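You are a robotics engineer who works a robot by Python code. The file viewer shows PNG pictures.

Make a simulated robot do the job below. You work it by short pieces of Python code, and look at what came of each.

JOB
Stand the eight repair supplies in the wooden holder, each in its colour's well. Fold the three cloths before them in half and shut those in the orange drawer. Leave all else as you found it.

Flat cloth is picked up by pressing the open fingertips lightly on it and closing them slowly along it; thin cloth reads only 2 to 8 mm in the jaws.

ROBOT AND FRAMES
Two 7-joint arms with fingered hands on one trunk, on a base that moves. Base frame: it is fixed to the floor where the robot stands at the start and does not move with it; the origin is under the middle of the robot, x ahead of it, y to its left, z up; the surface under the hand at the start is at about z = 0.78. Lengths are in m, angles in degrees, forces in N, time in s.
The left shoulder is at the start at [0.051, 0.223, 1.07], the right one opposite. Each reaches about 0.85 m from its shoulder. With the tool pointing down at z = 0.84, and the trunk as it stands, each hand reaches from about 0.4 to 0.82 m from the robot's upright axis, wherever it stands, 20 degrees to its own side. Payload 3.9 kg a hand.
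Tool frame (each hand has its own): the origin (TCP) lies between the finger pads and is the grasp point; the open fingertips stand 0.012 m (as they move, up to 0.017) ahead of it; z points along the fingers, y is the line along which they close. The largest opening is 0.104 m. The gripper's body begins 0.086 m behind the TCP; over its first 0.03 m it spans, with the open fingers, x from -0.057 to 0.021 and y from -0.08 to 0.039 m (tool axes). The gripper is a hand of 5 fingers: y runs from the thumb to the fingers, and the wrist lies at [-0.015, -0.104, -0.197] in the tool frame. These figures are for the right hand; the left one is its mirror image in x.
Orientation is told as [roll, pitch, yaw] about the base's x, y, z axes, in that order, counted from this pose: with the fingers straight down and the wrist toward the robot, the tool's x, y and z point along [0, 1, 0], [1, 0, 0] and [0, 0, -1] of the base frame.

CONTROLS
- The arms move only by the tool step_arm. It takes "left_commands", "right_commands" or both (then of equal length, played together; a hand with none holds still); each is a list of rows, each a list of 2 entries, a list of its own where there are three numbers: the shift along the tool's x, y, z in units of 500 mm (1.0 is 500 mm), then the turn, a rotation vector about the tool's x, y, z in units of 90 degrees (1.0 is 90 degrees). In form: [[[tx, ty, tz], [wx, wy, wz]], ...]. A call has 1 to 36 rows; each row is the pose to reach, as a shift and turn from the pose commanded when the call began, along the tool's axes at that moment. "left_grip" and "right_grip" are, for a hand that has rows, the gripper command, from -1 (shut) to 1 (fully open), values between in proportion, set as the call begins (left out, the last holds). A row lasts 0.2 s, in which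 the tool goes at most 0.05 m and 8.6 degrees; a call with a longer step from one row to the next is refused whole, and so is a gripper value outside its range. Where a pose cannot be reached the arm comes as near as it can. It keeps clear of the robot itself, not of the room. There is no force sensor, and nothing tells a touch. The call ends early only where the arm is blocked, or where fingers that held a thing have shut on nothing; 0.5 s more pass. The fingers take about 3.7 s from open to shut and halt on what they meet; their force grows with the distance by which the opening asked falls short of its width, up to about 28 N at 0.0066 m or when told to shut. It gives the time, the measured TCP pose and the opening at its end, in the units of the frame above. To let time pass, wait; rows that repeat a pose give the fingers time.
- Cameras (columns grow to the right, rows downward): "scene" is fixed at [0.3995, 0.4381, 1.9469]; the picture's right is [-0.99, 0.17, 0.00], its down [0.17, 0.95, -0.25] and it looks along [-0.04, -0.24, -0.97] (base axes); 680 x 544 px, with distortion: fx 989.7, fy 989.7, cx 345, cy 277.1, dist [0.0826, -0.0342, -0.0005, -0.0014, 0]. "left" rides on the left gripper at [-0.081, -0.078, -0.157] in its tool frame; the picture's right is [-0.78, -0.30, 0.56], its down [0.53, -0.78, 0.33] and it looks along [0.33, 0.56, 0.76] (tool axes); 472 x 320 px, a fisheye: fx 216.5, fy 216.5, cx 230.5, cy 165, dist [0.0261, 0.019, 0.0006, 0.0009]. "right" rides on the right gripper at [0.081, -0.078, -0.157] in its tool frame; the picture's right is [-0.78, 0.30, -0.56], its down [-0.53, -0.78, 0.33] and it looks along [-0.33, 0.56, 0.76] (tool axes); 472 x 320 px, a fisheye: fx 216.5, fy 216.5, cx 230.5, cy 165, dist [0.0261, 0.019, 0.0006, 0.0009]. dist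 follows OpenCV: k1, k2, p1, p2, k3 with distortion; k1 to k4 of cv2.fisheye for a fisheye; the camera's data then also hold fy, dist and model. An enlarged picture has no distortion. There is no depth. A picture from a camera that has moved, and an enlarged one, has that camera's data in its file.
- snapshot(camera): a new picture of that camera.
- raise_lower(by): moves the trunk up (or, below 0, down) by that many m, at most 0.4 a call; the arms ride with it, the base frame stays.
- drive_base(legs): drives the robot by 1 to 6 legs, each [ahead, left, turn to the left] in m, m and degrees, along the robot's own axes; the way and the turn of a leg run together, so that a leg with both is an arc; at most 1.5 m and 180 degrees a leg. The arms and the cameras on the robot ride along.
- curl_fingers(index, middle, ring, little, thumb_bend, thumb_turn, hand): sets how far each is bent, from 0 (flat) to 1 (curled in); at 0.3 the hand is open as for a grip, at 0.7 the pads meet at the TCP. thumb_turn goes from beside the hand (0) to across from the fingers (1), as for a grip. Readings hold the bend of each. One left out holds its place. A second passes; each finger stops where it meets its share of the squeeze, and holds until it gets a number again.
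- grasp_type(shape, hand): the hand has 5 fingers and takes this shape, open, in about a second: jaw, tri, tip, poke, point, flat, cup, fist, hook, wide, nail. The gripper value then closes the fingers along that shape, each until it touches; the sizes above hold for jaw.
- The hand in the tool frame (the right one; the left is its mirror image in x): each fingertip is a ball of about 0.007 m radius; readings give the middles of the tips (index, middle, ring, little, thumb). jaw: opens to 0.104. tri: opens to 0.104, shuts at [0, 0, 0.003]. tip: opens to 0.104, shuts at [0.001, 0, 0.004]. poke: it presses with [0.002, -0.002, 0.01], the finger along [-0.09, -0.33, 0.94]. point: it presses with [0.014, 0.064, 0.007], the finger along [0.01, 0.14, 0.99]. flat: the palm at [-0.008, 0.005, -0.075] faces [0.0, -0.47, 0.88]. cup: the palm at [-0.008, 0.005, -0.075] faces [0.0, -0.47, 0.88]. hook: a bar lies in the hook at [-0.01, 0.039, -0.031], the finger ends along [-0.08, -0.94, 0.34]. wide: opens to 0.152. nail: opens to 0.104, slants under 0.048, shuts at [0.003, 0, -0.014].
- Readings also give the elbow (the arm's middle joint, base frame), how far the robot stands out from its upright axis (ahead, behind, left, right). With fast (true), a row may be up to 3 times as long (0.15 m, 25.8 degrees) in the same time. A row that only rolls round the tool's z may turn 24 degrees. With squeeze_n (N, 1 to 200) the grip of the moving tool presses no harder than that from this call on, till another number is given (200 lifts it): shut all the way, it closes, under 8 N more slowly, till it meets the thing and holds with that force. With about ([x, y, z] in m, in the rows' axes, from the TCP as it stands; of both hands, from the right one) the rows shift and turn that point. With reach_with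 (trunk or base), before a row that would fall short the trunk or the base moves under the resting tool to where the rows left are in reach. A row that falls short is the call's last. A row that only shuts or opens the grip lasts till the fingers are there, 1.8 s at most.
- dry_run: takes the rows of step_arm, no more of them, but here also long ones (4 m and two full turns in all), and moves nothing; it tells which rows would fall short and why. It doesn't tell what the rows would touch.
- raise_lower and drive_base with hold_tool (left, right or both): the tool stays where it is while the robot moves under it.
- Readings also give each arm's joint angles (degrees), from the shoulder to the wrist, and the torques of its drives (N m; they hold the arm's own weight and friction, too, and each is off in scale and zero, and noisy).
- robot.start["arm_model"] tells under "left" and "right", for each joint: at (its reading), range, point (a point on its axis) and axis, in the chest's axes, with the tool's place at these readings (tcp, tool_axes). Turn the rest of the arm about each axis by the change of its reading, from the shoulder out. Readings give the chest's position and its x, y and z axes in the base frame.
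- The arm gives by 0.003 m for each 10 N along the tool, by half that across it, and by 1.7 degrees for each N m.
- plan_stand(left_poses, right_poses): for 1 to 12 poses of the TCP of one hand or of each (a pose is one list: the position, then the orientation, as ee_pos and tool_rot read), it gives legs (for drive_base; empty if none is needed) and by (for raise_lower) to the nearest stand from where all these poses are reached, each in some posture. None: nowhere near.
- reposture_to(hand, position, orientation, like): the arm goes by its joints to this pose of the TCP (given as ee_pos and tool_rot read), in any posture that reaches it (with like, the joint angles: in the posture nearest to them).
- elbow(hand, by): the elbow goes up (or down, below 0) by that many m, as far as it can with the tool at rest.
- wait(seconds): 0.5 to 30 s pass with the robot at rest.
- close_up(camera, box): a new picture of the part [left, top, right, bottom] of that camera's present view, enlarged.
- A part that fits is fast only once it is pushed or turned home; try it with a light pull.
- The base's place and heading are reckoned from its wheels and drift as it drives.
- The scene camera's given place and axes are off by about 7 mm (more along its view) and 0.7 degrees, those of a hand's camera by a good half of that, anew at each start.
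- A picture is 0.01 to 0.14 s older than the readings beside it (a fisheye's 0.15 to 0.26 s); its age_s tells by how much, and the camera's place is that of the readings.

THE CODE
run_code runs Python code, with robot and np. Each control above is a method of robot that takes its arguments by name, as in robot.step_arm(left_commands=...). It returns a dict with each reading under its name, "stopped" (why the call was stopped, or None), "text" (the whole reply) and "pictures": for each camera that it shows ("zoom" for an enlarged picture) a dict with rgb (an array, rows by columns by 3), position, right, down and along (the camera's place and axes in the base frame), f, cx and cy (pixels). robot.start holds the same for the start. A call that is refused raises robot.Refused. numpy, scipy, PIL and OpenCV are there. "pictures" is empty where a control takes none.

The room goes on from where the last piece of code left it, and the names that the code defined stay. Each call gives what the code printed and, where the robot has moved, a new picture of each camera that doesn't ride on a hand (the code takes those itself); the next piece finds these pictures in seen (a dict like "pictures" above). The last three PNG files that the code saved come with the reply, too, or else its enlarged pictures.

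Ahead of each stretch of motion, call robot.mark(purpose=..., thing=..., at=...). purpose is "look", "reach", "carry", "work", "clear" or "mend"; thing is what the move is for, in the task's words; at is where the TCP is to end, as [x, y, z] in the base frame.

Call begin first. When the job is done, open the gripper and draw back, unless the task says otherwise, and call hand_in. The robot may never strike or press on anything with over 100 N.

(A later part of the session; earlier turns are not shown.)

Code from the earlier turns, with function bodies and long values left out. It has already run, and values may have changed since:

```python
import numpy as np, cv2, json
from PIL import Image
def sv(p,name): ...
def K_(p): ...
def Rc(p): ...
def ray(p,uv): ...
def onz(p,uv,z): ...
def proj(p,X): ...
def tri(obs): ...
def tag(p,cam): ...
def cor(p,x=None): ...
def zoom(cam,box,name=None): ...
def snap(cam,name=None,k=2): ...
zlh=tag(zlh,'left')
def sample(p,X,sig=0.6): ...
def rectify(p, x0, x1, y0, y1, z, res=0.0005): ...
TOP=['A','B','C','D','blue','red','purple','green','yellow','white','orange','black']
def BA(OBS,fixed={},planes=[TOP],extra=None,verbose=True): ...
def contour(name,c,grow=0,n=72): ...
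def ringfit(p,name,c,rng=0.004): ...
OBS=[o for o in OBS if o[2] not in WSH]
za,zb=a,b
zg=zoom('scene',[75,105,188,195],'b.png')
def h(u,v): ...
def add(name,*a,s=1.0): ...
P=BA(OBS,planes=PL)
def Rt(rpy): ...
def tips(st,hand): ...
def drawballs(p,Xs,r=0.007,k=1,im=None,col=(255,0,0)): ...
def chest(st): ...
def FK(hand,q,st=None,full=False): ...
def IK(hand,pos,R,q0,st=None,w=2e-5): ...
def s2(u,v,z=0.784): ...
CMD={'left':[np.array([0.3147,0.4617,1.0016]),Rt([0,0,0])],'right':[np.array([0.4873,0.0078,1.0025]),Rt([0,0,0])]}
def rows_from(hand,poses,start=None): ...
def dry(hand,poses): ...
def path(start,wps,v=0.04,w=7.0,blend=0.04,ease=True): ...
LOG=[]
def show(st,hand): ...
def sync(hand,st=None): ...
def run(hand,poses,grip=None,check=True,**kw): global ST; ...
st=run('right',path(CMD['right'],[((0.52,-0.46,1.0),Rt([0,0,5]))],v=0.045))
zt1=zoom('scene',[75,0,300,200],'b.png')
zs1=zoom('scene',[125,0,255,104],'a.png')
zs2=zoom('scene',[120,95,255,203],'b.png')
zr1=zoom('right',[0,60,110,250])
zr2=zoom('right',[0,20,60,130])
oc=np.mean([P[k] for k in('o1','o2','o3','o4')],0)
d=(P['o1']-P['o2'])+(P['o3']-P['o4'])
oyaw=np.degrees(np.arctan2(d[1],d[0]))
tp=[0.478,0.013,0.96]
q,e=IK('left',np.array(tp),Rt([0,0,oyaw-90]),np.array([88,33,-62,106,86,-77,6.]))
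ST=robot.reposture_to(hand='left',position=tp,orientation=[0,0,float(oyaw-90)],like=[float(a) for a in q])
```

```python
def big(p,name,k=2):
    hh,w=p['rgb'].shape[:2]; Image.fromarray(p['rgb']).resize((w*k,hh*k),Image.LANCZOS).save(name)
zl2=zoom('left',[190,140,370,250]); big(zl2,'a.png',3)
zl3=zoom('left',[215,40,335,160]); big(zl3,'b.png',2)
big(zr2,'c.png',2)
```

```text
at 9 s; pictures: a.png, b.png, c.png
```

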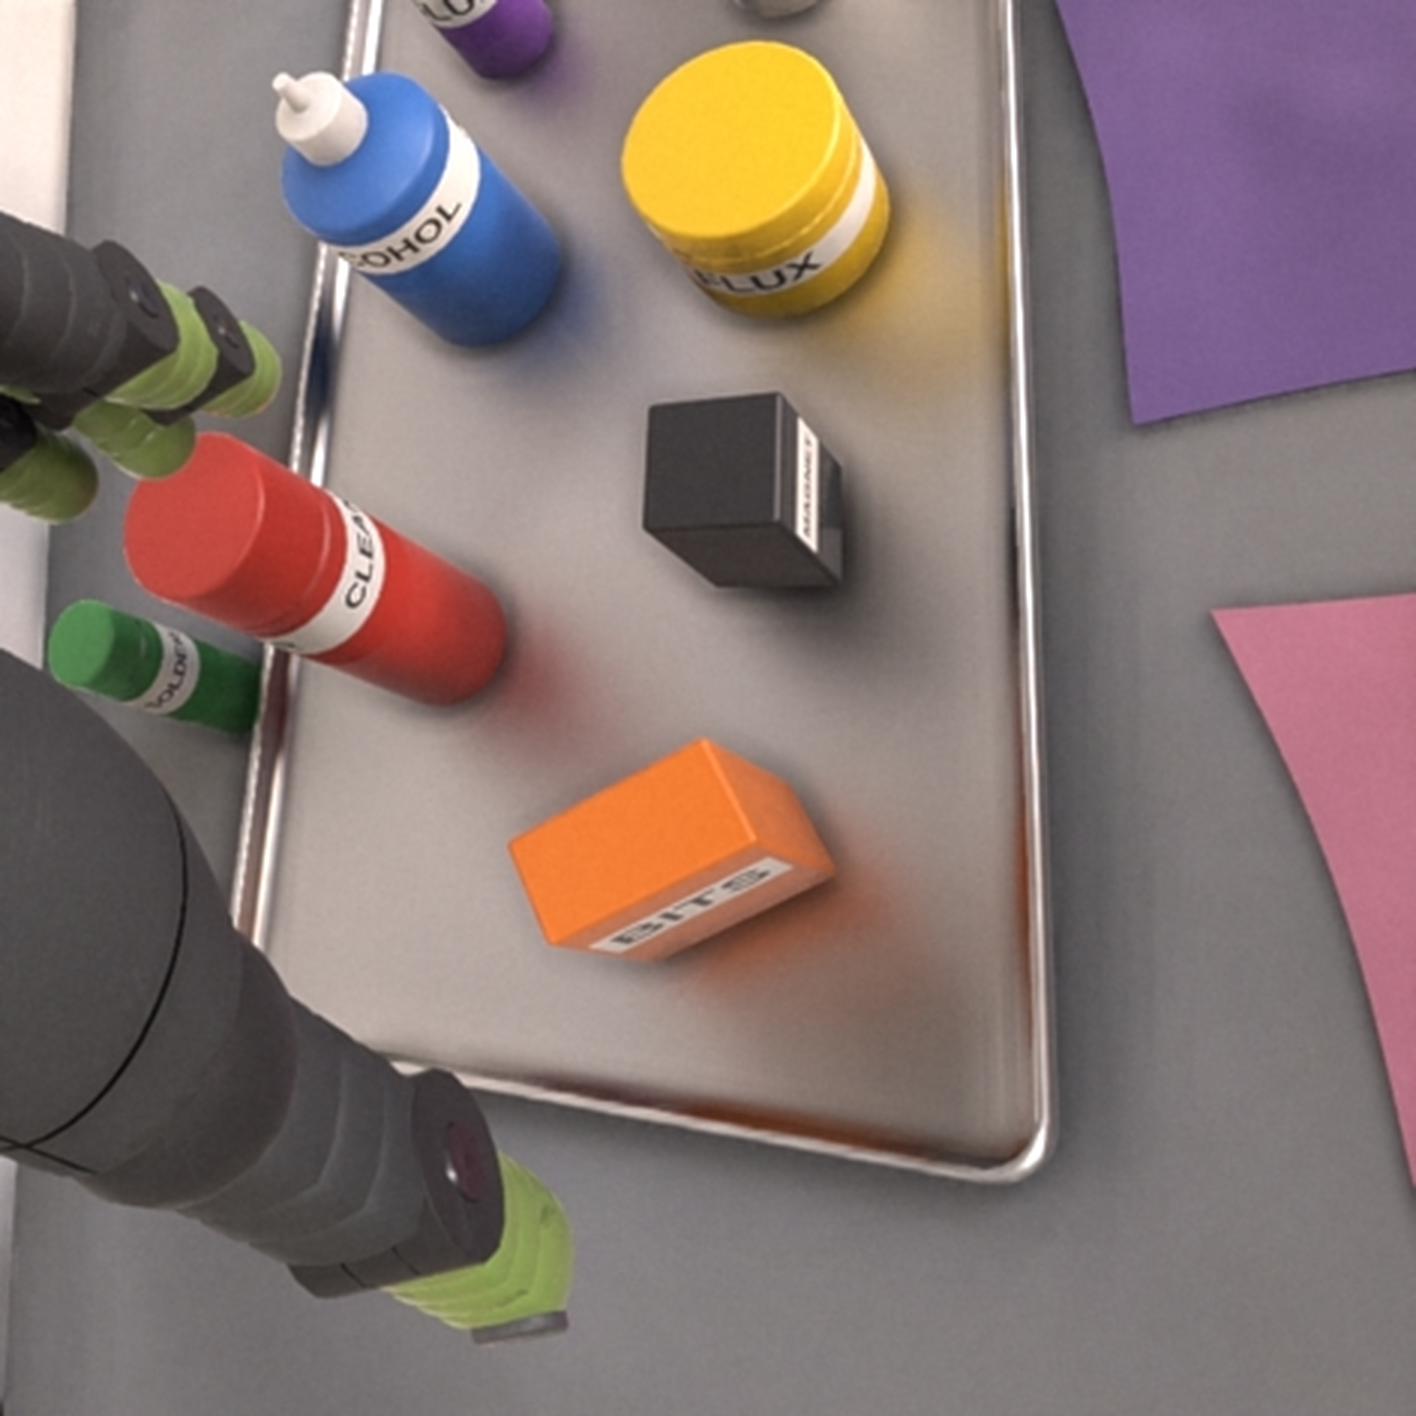

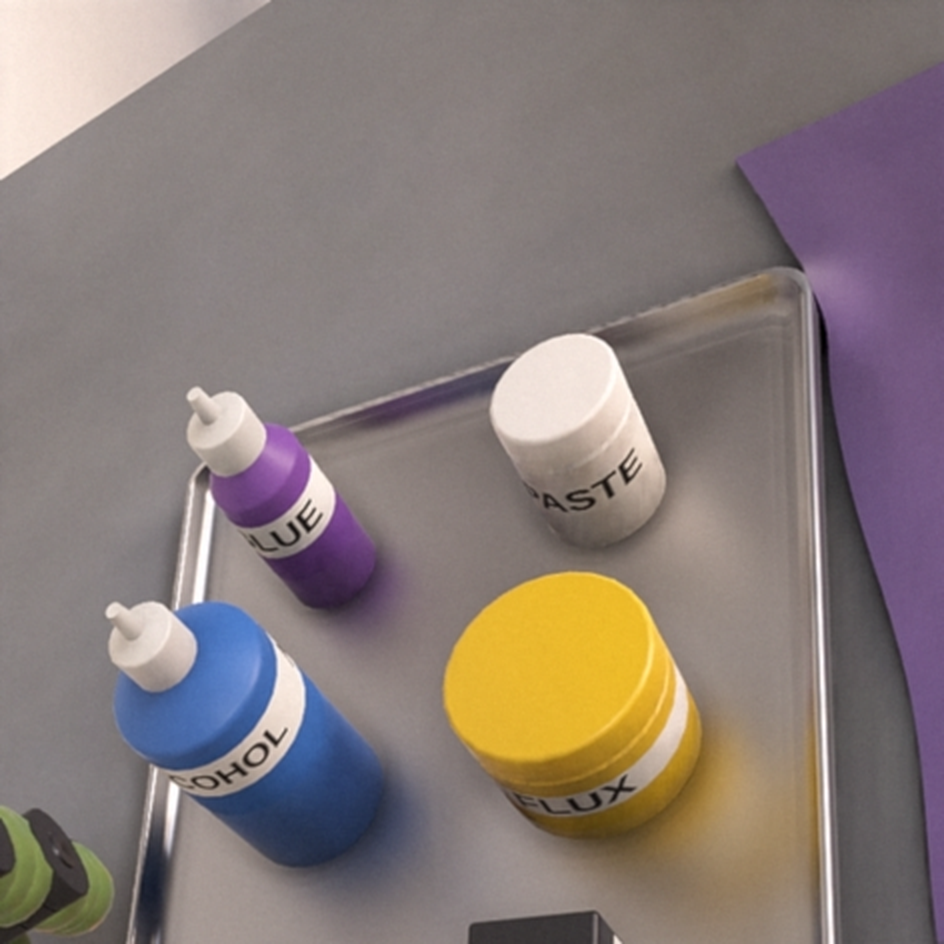

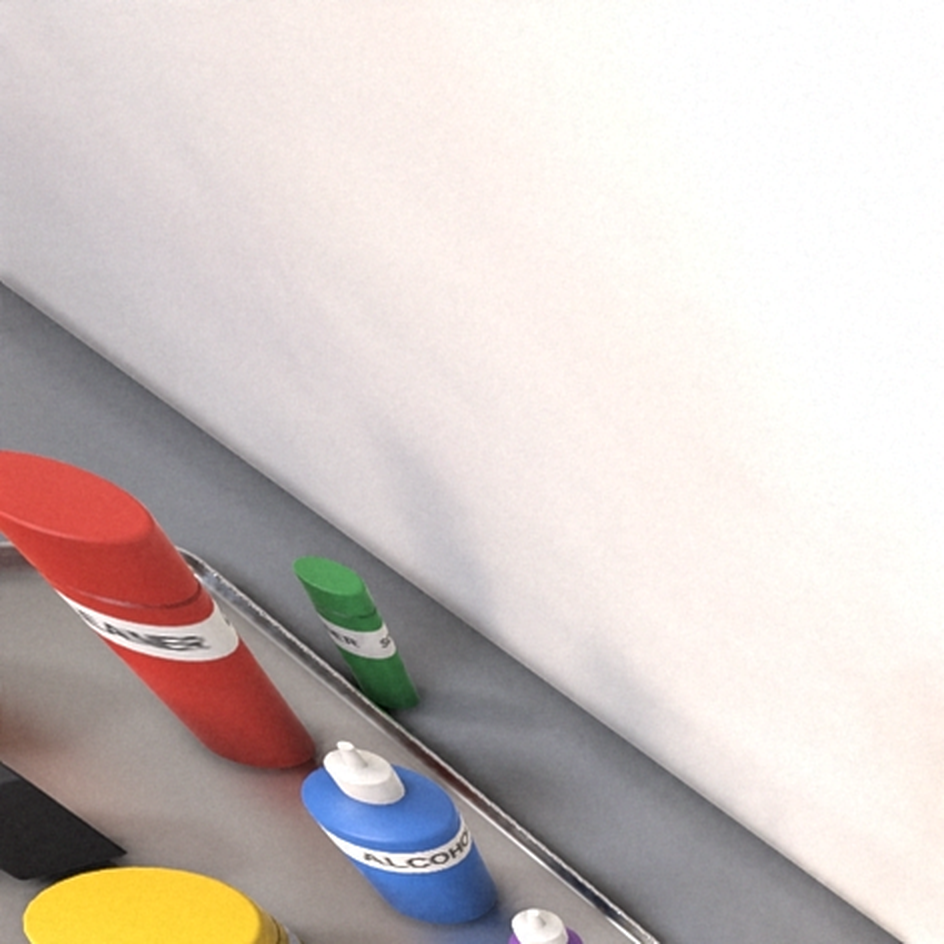

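```python
def h3(u,v): return np.array([(u-1)/3,(v-1)/3])
add('o1',(zl2,h3(551,944)));add('o2',(zl2,h3(754,843)));add('o3',(zl2,h3(507,845)));add('o4',(zl2,h3(704,737)));add('o5',(zl2,h3(837,873)))
add('k1',(zl2,h3(642,528)),(zs2,(460,209)));add('k2',(zl2,h3(779,522)),(zs2,(580,205)));add('k3',(zl2,h3(717,586)));add('k4',(zl2,h3(841,587)))
add('k5',(zl2,h3(648,405)),(zs2,(457,103)));add('k6',(zl2,h3(780,391)),(zs2,(576,96)))
add('pink2',(zl2,h3(1210,610)))
add('pur1',(zl2,h3(1135,426)),(zt1,(603,335)))
add('pur2',(zl3,h(735,160)),(zr1,h3(838,1250)),(zb,h(722,831)))
add('bn',(zl2,h3(282,80)),(zl3,h(114,610)),(zs1,(102,249)),(zr1,h3(483,200)),(zr2,h(346,745)))
add('pn',(zl3,h(195,393)),(zr1,h3(861,537)),(zb,h(791,329)))
add('gt',(zl2,h3(82,645)),(zr2,h(328,576)))
add('rt',(zs2,(114,174)))
add('yt',(zs1,(504,355)),(zl2,h3(733,137)),(zl3,h(550,665)),s=1.5)
add('wt',(zs1,(490,49)),(zl3,h(554,388)),(zr1,h3(480,816)),(zb,h(632,602)),s=1.5)
PL=[TOP,['pinkc','greenc','pink2','pur1','pur2'],['o1','o2','o3','o4'],['o5','k3','k4'],['k1','k2','k5','k6']]
P=BA(OBS,planes=PL)
for p,uv,n,s in OBS:
    e=proj(cor(p),P[n])-uv
    if np.abs(e/s).max()>2: print(n,p['cam'],p['f'],e.round(1))
```

```text
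rms 0.64234363648069
scene [-4.4617  3.9857 -0.1819] [0.5863 0.0105 0.3561]
left [-2.8037 -0.6409  7.4266] [-0.52   -0.1421 -0.102 ]
right [-3.6613 -5.0385 -4.1264] [ 0.3683  0.4141 -0.1477]
A        [0.6563 0.2225 0.817 ] [1.4 0.8 3. ]
B        [0.3863 0.2085 0.8169] [0.8 0.6 3. ]
C        [0.378  0.3428 0.817 ] [0.9 1.  3. ]
D        [0.6495 0.3578 0.8169] [1.4 0.8 3. ]
black    [0.4149 0.3116 0.817 ] [0.7 0.5 3. ]
blue     [0.6215 0.2549 0.8171] [1.1 0.5 3. ]
bn       [ 0.537  -0.1511  0.8918] [0.8 0.6 2.8]
green    [0.4184 0.244  0.8171] [0.7 0.4 3. ]
greenc   [0.3663 0.2545 0.785 ] [0.8 0.6 3. ]
gt       [ 0.6192 -0.0403  0.8521] [0.9 0.6 2.9]
k1       [ 0.4802 -0.0527  0.8339] [0.8 0.9 3.3]
k2       [ 0.4521 -0.0492  0.8339] [0.8 0.9 3.3]
k3       [ 0.48   -0.0523  0.7867] [0.8 0.7 3.1]
k4       [ 0.4522 -0.0495  0.7867] [0.8 0.7 3.1]
k5       [ 0.4773 -0.0803  0.8339] [0.9 1.  3.3]
k6       [ 0.449  -0.0771  0.8339] [0.8 1.  3.3]
o1       [0.5011 0.031  0.8407] [0.8 0.5 3. ]
o2       [0.4599 0.0134 0.8408] [0.8 0.5 3. ]
o3       [0.5098 0.0119 0.8408] [0.9 0.6 3. ]
o4       [ 0.468  -0.0064  0.8408] [0.8 0.6 3. ]
o5       [0.4595 0.0133 0.7867] [0.8 0.6 3.1]
orange   [0.4825 0.3152 0.817 ] [0.9 0.5 3. ]
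pink2    [ 0.3836 -0.0343  0.785 ] [0.7 0.6 3. ]
pinkc    [0.3727 0.2146 0.7851] [0.8 0.7 3. ]
pn       [ 0.528  -0.2285  0.8718] [0.8 0.7 2.9]
pur1     [ 0.3903 -0.0755  0.785 ] [0.8 0.8 3. ]
pur2     [ 0.4015 -0.3218  0.7849] [0.7 0.8 2.9]
purple   [0.4861 0.2476 0.8171] [0.9 0.5 3. ]
red      [0.5539 0.2512 0.8171] [1.  0.5 3. ]
rt       [ 0.5517 -0.0481  0.896 ] [1.  0.8 3. ]
white    [0.5502 0.3189 0.8171] [1.  0.6 3. ]
wt       [ 0.4464 -0.2188  0.8345] [0.8 0.7 2.9]
yellow   [0.6179 0.3226 0.8171] [1.1 0.6 3. ]
yt       [ 0.4548 -0.1421  0.8308] [1.1 2.4 4.7]
C scene 2418.2 [ 1.3 -3.5]
C left 387.8 [-3.2 -0.1]
o1 left 262.7 [ 0.2 -3.1]
at 9 s; pictures: none, as the robot has not moved
```

```python
zf2=zoom('left',[175,120,245,190]); zf3=zoom('right',[220,120,290,190])
nom={'right':np.array([[0.006,0.0585,0.003],[-0.011,0.059,0.004],[-0.028,0.0595,0.0],[-0.043,0.057,-0.019],[0,-0.0595,0.002]])}
nom['left']=nom['right']*[-1,1,1]
def T2W(st,hand,X): return np.array(st[hand+'_ee_pos'])+np.array(X)@Rt(st[hand+'_tool_rot']).T
Image.fromarray(np.hstack([drawballs(zf2,T2W(ST,'left',nom['left']),k=1),drawballs(zf3,T2W(ST,'right',nom['right']),k=1)])).resize((1416,708),Image.LANCZOS).save('a.png')
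Image.fromarray(drawballs(zg,T2W(robot.start,'right',nom['right']))).save('b.png')
for c in('left','right'):
    p=zf2 if c=='left' else zf3
    print(c,Rt(ST[c+'_tool_rot']).T@(cor(p)['position']-np.array(ST[c+'_ee_pos'])))
```

```text
left [-0.0768 -0.0727 -0.153 ]
right [ 0.0886 -0.0766 -0.1609]
at 9 s; pictures: a.png, b.png
```

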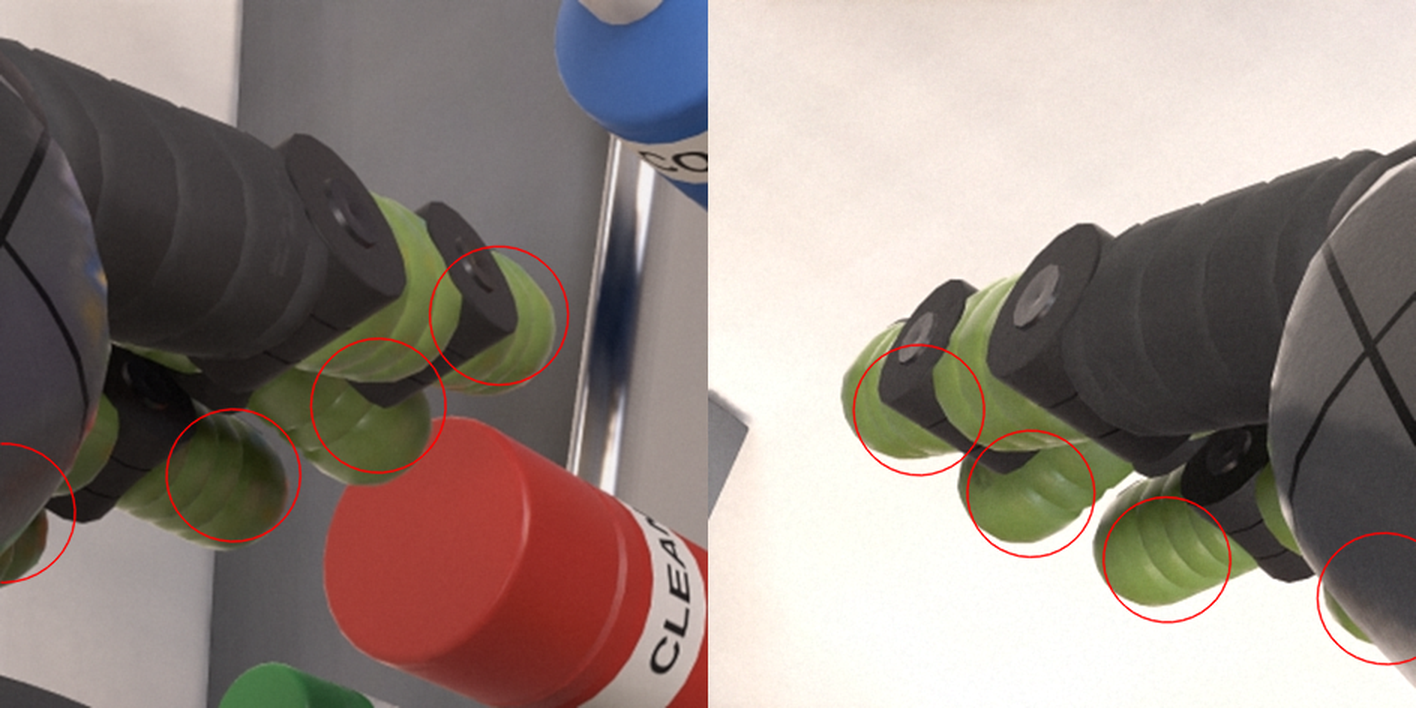

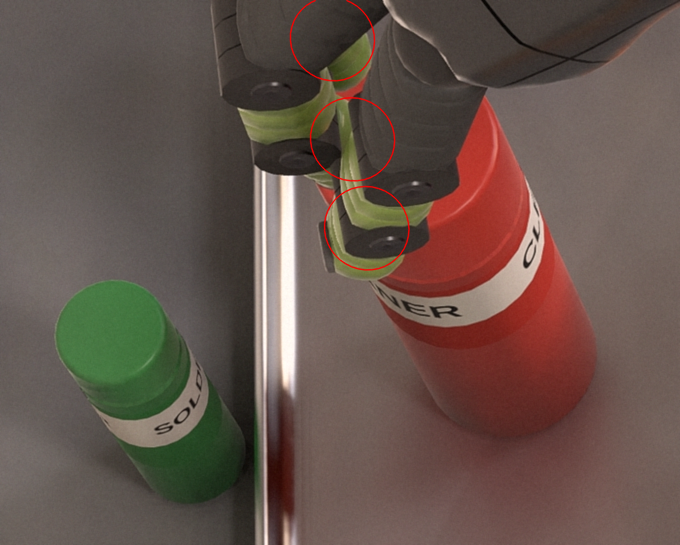

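```python
FIX={}
for hand,p,uvs in(('left',zf2,[(487,326),(367,422),(221,485)]),('right',zf3,[(197,397),(314,480),(449,541)])):
    W=T2W(ST,hand,nom[hand])
    for i,uv in enumerate(uvs):
        FIX[f'{hand}{i}']=W[i]; OBS.append((p,(np.array(uv)-.25)/1.5,f'{hand}{i}',8.0))
FIX['ri0']=T2W(robot.start,'right',nom['right'])[0]; OBS.append((zg,np.array([367,240.]),'ri0',8.0))
ex=lambda P:[(P['pink2'][2]-0.782)/0.003]
P=BA(OBS,fixed=FIX,planes=PL,extra=ex)
for p,uv,n,s in OBS:
    if n in FIX: print(n,(proj(cor(p),FIX[n])-uv).round(1))
```

```text
rms 0.6497745192552217
scene [-4.7542  2.7312  0.5268] [0.559  0.0401 0.39  ]
left [-2.2679 -1.3136  7.1311] [-0.5111 -0.1431 -0.0288]
right [-3.4467 -3.8511 -4.4601] [ 0.4206  0.4503 -0.0835]
A        [0.6556 0.2217 0.8175] [1.2 0.7 1.3]
B        [0.386  0.208  0.8174] [0.7 0.5 1.3]
C        [0.3778 0.3421 0.8175] [0.9 0.9 1.3]
D        [0.6489 0.3569 0.8174] [1.2 0.7 1.3]
black    [0.4145 0.3108 0.8175] [0.6 0.4 1.3]
blue     [0.621  0.2541 0.8176] [0.9 0.4 1.3]
bn       [ 0.5363 -0.1518  0.8918] [0.6 0.5 1. ]
green    [0.418  0.2433 0.8176] [0.6 0.3 1.3]
greenc   [0.3659 0.2538 0.7849] [0.7 0.5 1.2]
gt       [ 0.6185 -0.0409  0.8523] [0.7 0.6 1.1]
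k1       [ 0.4795 -0.0533  0.8338] [0.7 0.9 1.9]
k2       [ 0.4514 -0.0498  0.8338] [0.6 0.8 1.9]
k3       [ 0.4794 -0.0527  0.7869] [0.7 0.7 1.6]
k4       [ 0.4515 -0.05    0.7869] [0.6 0.7 1.7]
k5       [ 0.4766 -0.0809  0.8338] [0.8 1.  1.9]
k6       [ 0.4483 -0.0777  0.8338] [0.7 1.  1.9]
o1       [0.5005 0.0304 0.8408] [0.7 0.5 1.3]
o2       [0.4593 0.0129 0.841 ] [0.6 0.5 1.3]
o3       [0.5092 0.0113 0.841 ] [0.7 0.5 1.3]
o4       [ 0.4674 -0.007   0.8409] [0.6 0.5 1.3]
o5       [0.4589 0.0128 0.7869] [0.6 0.6 1.6]
orange   [0.4821 0.3145 0.8176] [0.7 0.4 1.3]
pink2    [ 0.383  -0.0349  0.7849] [0.6 0.5 1.2]
pinkc    [0.3724 0.2139 0.785 ] [0.7 0.6 1.2]
pn       [ 0.5272 -0.2292  0.8718] [0.6 0.6 1.1]
pur1     [ 0.3897 -0.076   0.7849] [0.7 0.7 1.2]
pur2     [ 0.4008 -0.3224  0.7848] [0.6 0.7 1.2]
purple   [0.4857 0.2469 0.8176] [0.7 0.4 1.3]
red      [0.5533 0.2505 0.8176] [0.8 0.4 1.3]
rt       [ 0.551  -0.0488  0.8959] [0.8 0.8 1.4]
white    [0.5498 0.3181 0.8176] [0.8 0.4 1.3]
wt       [ 0.4457 -0.2195  0.8343] [0.6 0.7 1.2]
yellow   [0.6174 0.3217 0.8177] [1.  0.5 1.3]
yt       [ 0.4541 -0.1428  0.8305] [1.  2.4 3.9]
left0 [ 4.2 -2.3]
left1 [ 4.1 -6.5]
left2 [ 5.2 -2. ]
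right0 [6.5 2.4]
right1 [3.1 2.8]
right2 [3.7 6. ]
ri0 [-3.7 -7.7]
at 9 s; pictures: none, as the robot has not moved
```

```python
ZT=0.783; ZF=0.7865; ZH=0.8176
OB={'green':dict(c=P['gt'][:2],r=0.0105,z0=ZT,z1=0.8523,top=0.8523),'red':dict(c=P['rt'][:2],r=0.0172,z0=ZF,z1=0.8959,top=0.8959),
'blue':dict(c=P['bn'][:2],r=0.0215,z0=ZF,z1=0.860,top=0.8918),'purple':dict(c=P['pn'][:2],r=0.0135,z0=ZF,z1=0.842,top=0.8718),
'yellow':dict(c=P['yt'][:2],r=0.0245,z0=ZF,z1=0.8305,top=0.8305),'white':dict(c=P['wt'][:2],r=0.0157,z0=ZF,z1=0.8343,top=0.8343)}
def poly(im,q,X,k,col=(0,255,255),closed=True):
    uv=(proj(q,X).reshape(-1,2)+.5)*k-.5
    if np.abs(uv).max()<2e4: cv2.polylines(im,[np.round(uv*8).astype(np.int32)],closed,col,1,cv2.LINE_AA,3)
def circ(c,r,z,n=48):
    a=np.linspace(0,2*np.pi,n,endpoint=False); return np.c_[c[0]+r*np.cos(a),c[1]+r*np.sin(a),np.full(n,z)]
def up(p,k): return cv2.resize(p['rgb'],None,fx=k,fy=k,interpolation=cv2.INTER_CUBIC)
def drawobs(p,k):
    im=up(p,k);q=cor(p)
    for n,o in OB.items():
        if 'r' in o:
            for z in(o['z0'],o['z1']): poly(im,q,circ(o['c'],o['r'],z),k)
    return im
Image.fromarray(drawobs(zl2,3)).save('a.png');Image.fromarray(drawobs(zr1,3)).save('b.png')
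Image.fromarray(drawobs(zt1,2)).save('c.png')
```

```text
at 9 s; pictures: a.png, b.png, c.png
```

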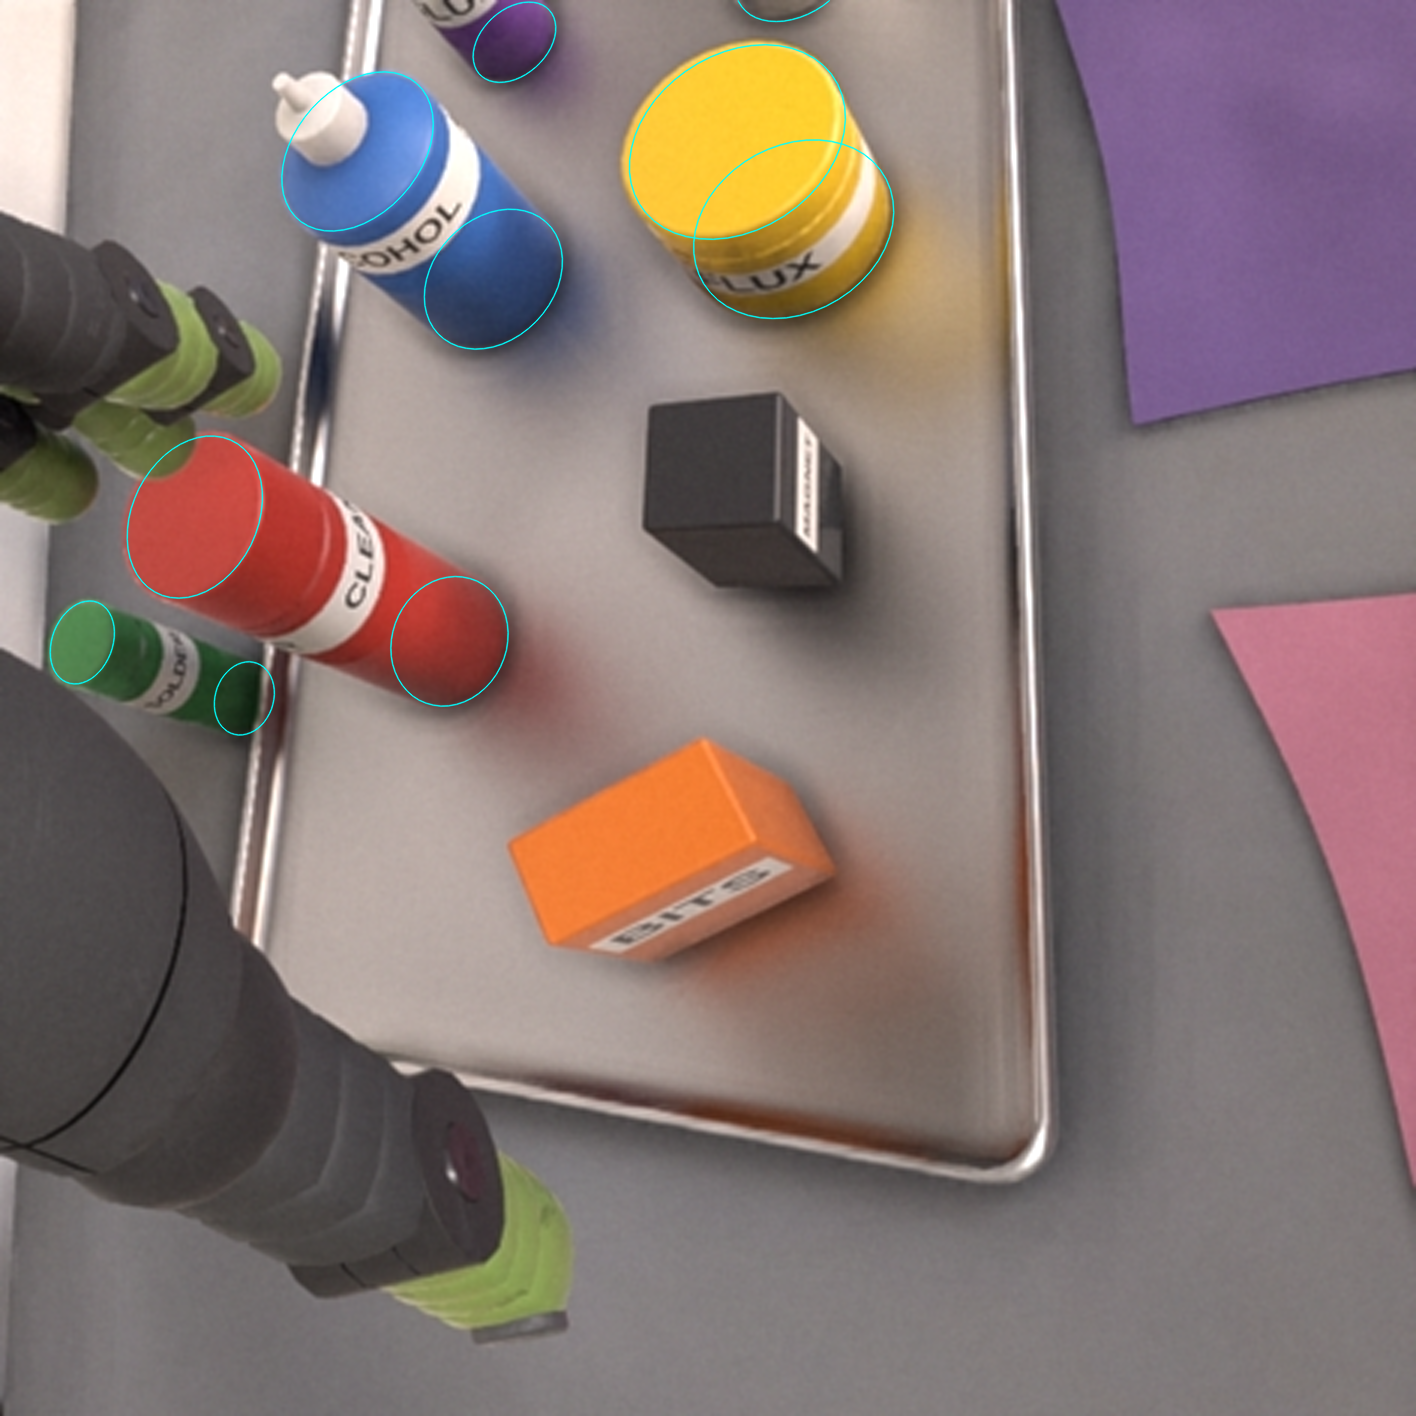

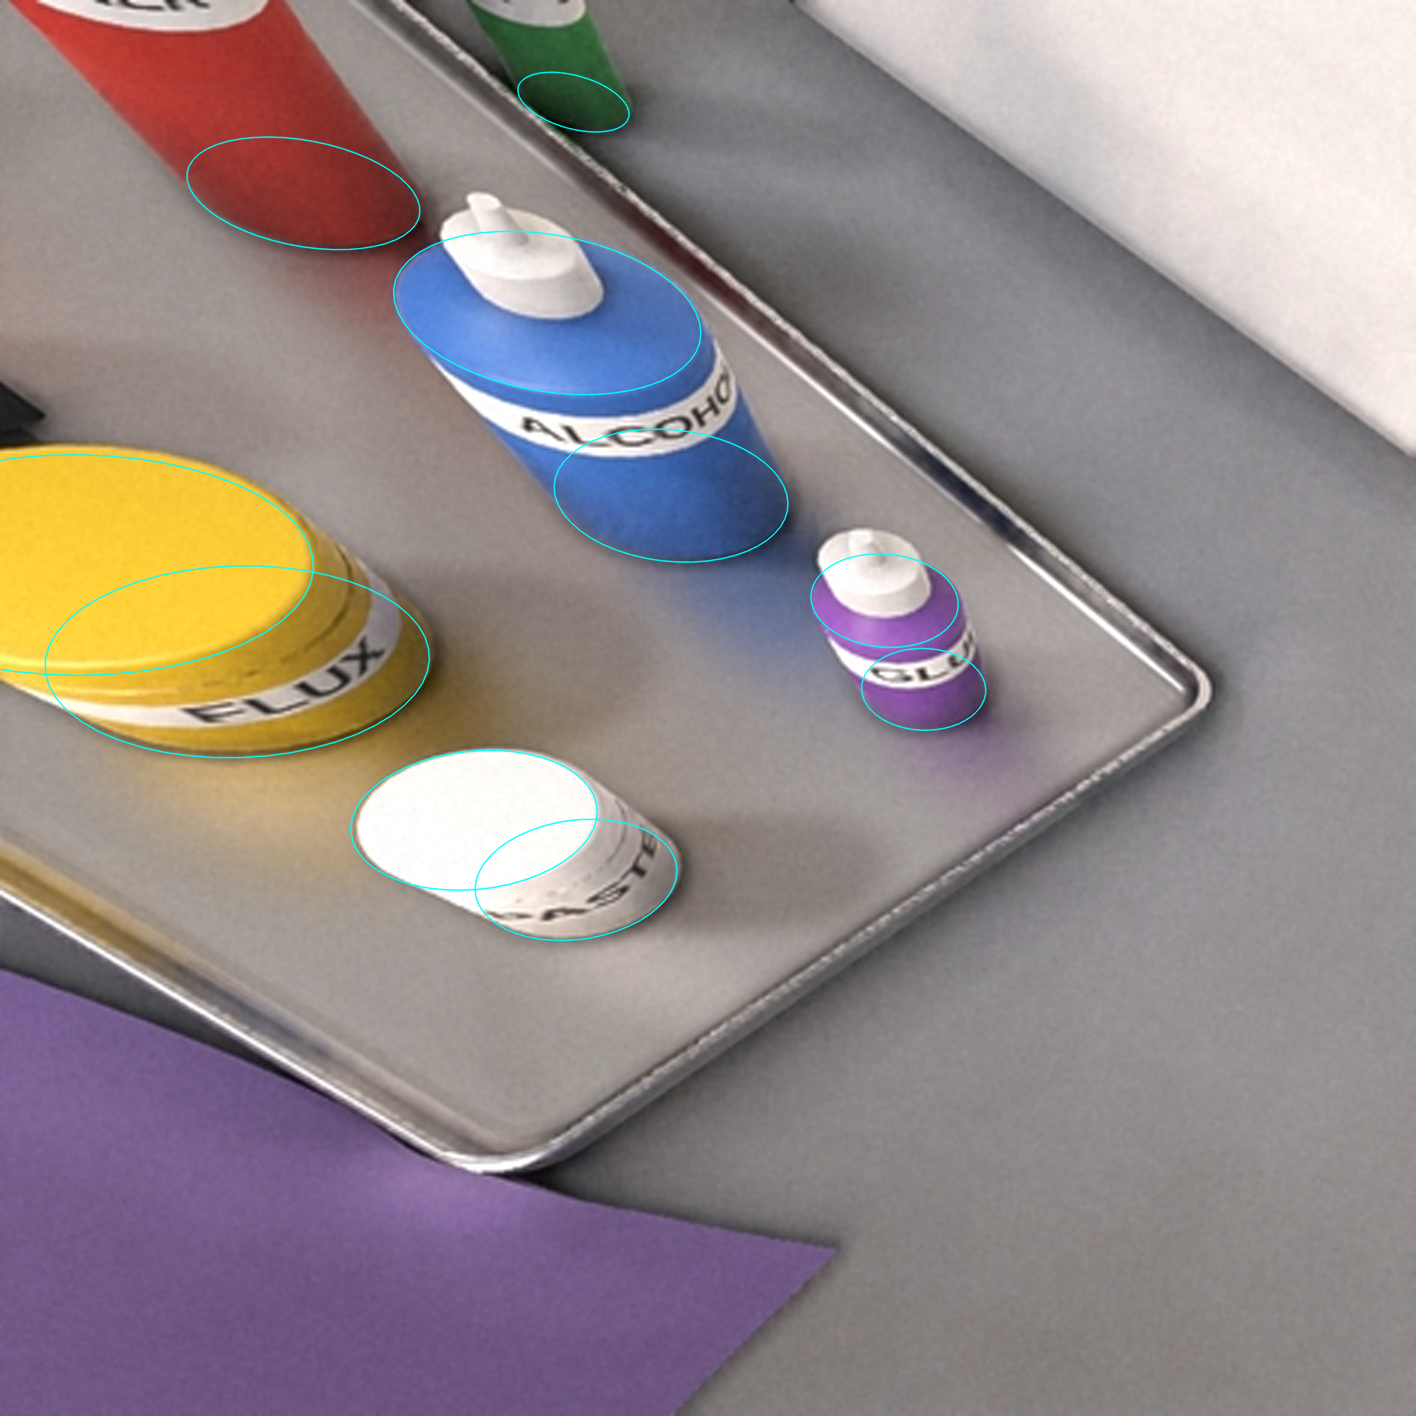

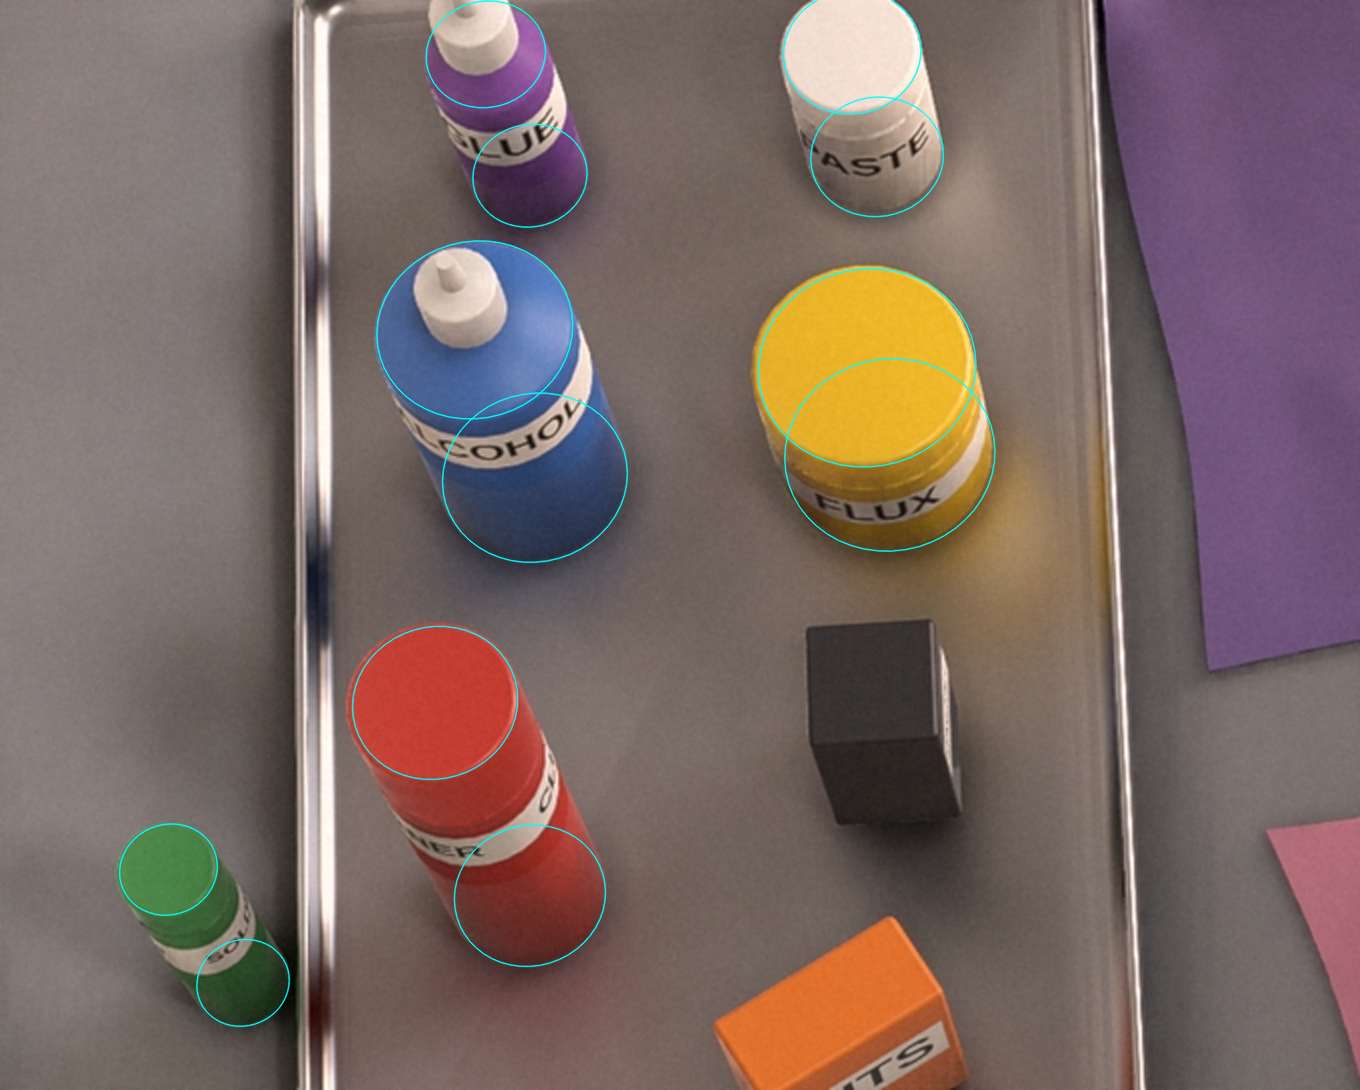

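```python
OB['yellow']['c']=OB['yellow']['c']+[0.0008,0.0004]; OB['yellow']['r']=0.025; OB['red']['r']=0.0177; OB['red']['c']=OB['red']['c']+[0.0003,0]; OB['green']['r']=0.011
oc=np.mean([P[k] for k in('o1','o2','o3','o4')],0); d=(P['o1']-P['o2'])+(P['o3']-P['o4']); oyaw=np.degrees(np.arctan2(d[1],d[0]))
OB['orange']=dict(c=oc[:2],yaw=oyaw,hl=0.0227,hw=0.0107,z0=ZF,z1=0.841,top=0.841)
kc=np.mean([P[k] for k in('k1','k2','k5','k6')],0); d=(P['k1']-P['k2'])+(P['k5']-P['k6']); d2=(P['k1']-P['k5'])+(P['k2']-P['k6'])
kyaw=(np.degrees(np.arctan2(d[1],d[0]))+np.degrees(np.arctan2(d2[1],d2[0]))-90)/2
OB['black']=dict(c=kc[:2],yaw=kyaw,hl=0.0142,hw=0.0142,z0=ZF,z1=0.8338,top=0.8338); print(OB['orange'],OB['black'])
d=P['yellow']+P['blue']-P['black']-P['green']; HYd=np.degrees(np.arctan2(d[1],d[0])); print('holder yaw',HYd)
def G(w): return 2*w/0.104-1
def fing(st,hand='left'): print('  bend',st[hand+'_bend'],'w',st[hand+'_gripper_width'],'tips',st[hand+'_fingertips'])
ST=robot.grasp_type(shape='tri',hand='left'); fing(ST)
run('left',path(CMD['left'],[((oc[0],oc[1],0.915),Rt([0,0,oyaw-90]))],v=0.006),grip=G(0.042)); fing(ST)
snap('left','a.png')
im=up(zlh,3)
for n,r in(('yellow',0.0268),('blue',0.0235),('red',0.0197),('white',0.0178)):
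    for z,col in((0.8176,(0,255,255)),(0.793,(255,0,255)),(0.787,(0,255,0))): poly(im,cor(zlh),circ(P[n],r,z),3,col)
Image.fromarray(im[400:1000,:750]).resize((1250,1000),Image.LANCZOS).save('b.png')
```

```text
{'c': array([0.4841, 0.0119]), 'yaw': np.float64(23.316902498511393), 'hl': 0.0227, 'hw': 0.0107, 'z0': 0.7865, 'z1': 0.841, 'top': 0.841} {'c': array([ 0.464 , -0.0654]), 'yaw': np.float64(-6.501883626206542), 'hl': 0.0142, 'hw': 0.0142, 'z0': 0.7865, 'z1': 0.8338, 'top': 0.8338}
holder yaw 3.057108535888773
  bend [0.31, 0.3, 0.93, 0.93, 0.3, 0.97] w 0.102 tips [[-0.0087, 0.0584, 0.0034], [0.0092, 0.0583, 0.0046], [0.026, -0.0071, -0.0513], [0.0372, -0.0094, -0.0568], [0.0004, -0.0593, 0.0008]]
t=12.2 stopped=None left: pos [0.4841, 0.0118, 0.9149] rot [0.0, 0.0, -66.9] w 0.0414 q [83.4, 30.1, -63.1, 103.7, 80.2, -74.5, 2.0] elbow [0.336, 0.372, 1.005]
  bend [0.54, 0.54, 0.95, 0.96, 0.54, 1.0] w 0.0414 tips [[-0.0098, 0.0274, 0.004], [0.0089, 0.0288, 0.0049], [0.0254, -0.0066, -0.0564], [0.0365, -0.0084, -0.0622], [-0.0006, -0.0292, 0.0035]]
at 12 s; pictures: scene, a.png, b.png
```

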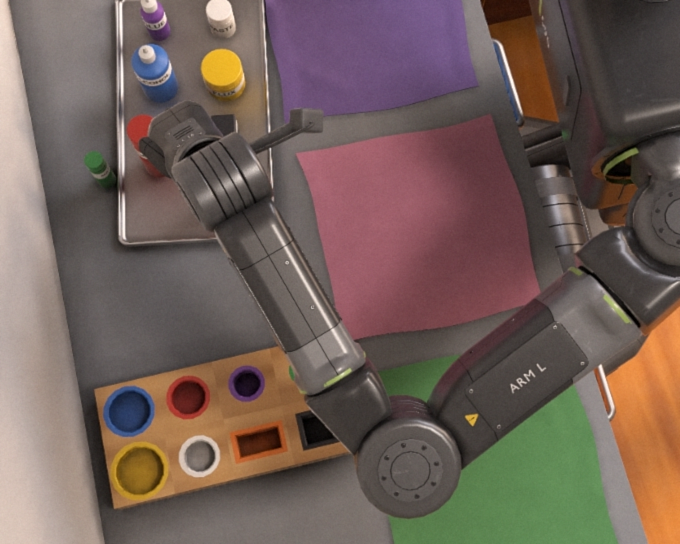

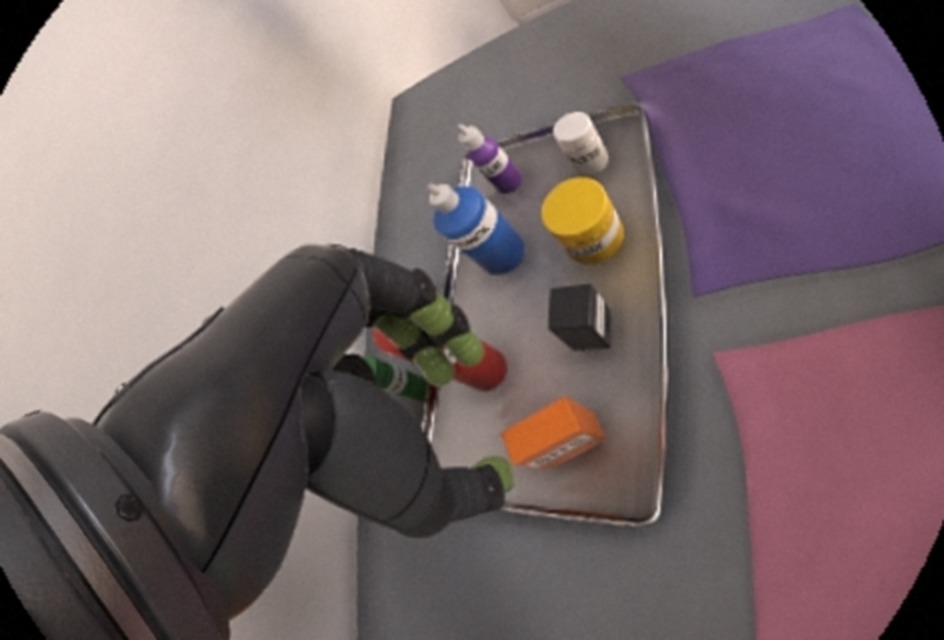

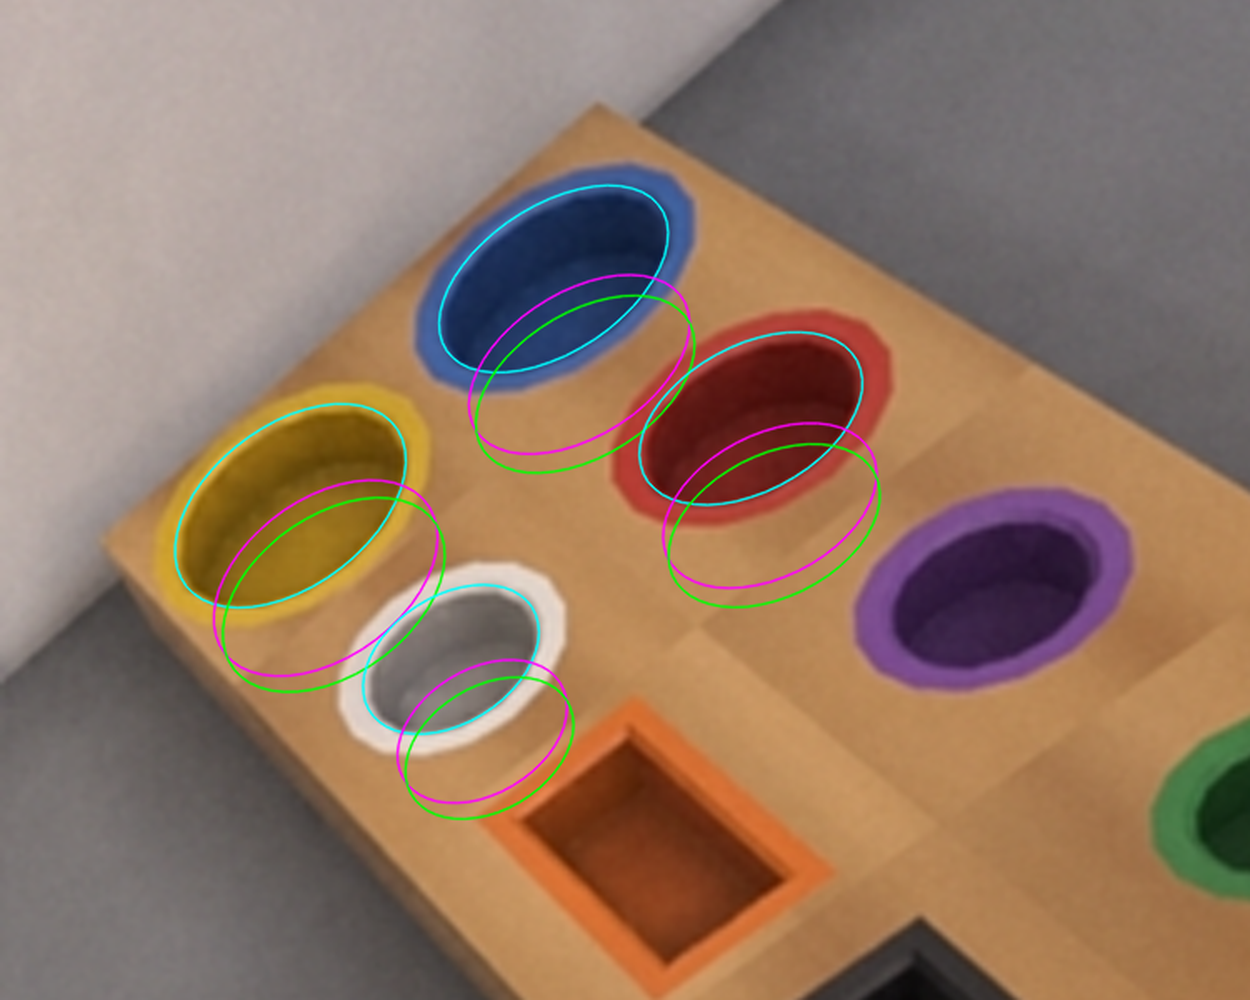

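```python
ZW=0.798
def hold(hand,n=1): return [(CMD[hand][0].copy(),CMD[hand][1]) for _ in range(n)]
def wire(o):
    """outline loops of a supply as it stands on the tray (base frame)"""
    if 'r' in o: return [circ(o['c'],o['r'],o['z0']),circ(o['c'],o['r'],o['z1'])]
    a=np.radians(o['yaw']);R2=np.array([[np.cos(a),-np.sin(a)],[np.sin(a),np.cos(a)]])
    Q=np.array([[1,1],[1,-1],[-1,-1],[-1,1]])*[o['hl'],o['hw']]@R2.T+o['c']
    return [np.c_[Q,np.full(4,z)] for z in(o['z0'],o['z1'])]
def pose(st,hand): return np.array(st[hand+'_ee_pos']),Rt(st[hand+'_tool_rot'])
def look_at(cam,X,half=32):
    p=snap(cam); u,v=proj(cor(p),X); W,H=(680,544) if cam=='scene' else (472,320)
    u=np.clip(u,half,W-half); v=np.clip(v,half,H-half)
    return zoom(cam,[u-half,v-half,u+half,v+half])
def view(cam,X,loops,name,half=40,k=2,extra=[]):
    z=look_at(cam,X,half); im=up(z,k)
    for l in loops: poly(im,cor(z),l,k)
    for l in extra: poly(im,cor(z),l,k,(255,0,255))
    Image.fromarray(im).save(name); return z
run('left',path(CMD['left'],[((oc[0],oc[1],0.831),Rt([0,0,oyaw-90]))],v=0.022))
run('left',hold('left',1),grip=-1,squeeze_n=10); fing(ST)
zq=view('left',[oc[0],oc[1],0.815],wire(OB['orange']),'a.png')
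```

```text
t=14.0 stopped=None left: pos [0.4836, 0.0121, 0.8309] rot [-0.1, 0.1, -67.0] w 0.0414 q [75.3, 31.6, -67.9, 103.9, 73.4, -66.5, -0.5] elbow [0.32, 0.379, 0.965]
t=15.9 stopped=None left: pos [0.4837, 0.0121, 0.8312] rot [0.0, 0.0, -67.0] w 0.0198 q [75.3, 31.6, -67.8, 103.9, 73.4, -66.5, -0.5] elbow [0.32, 0.379, 0.965]
  bend [0.64, 0.65, 0.98, 1.0, 0.61, 1.0] w 0.0198 tips [[-0.0088, 0.0147, 0.003], [0.0094, 0.0141, 0.0044], [0.025, -0.0073, -0.0604], [0.036, -0.008, -0.0664], [-0.0015, -0.0173, 0.0019]]
at 16 s; pictures: scene, a.png
```

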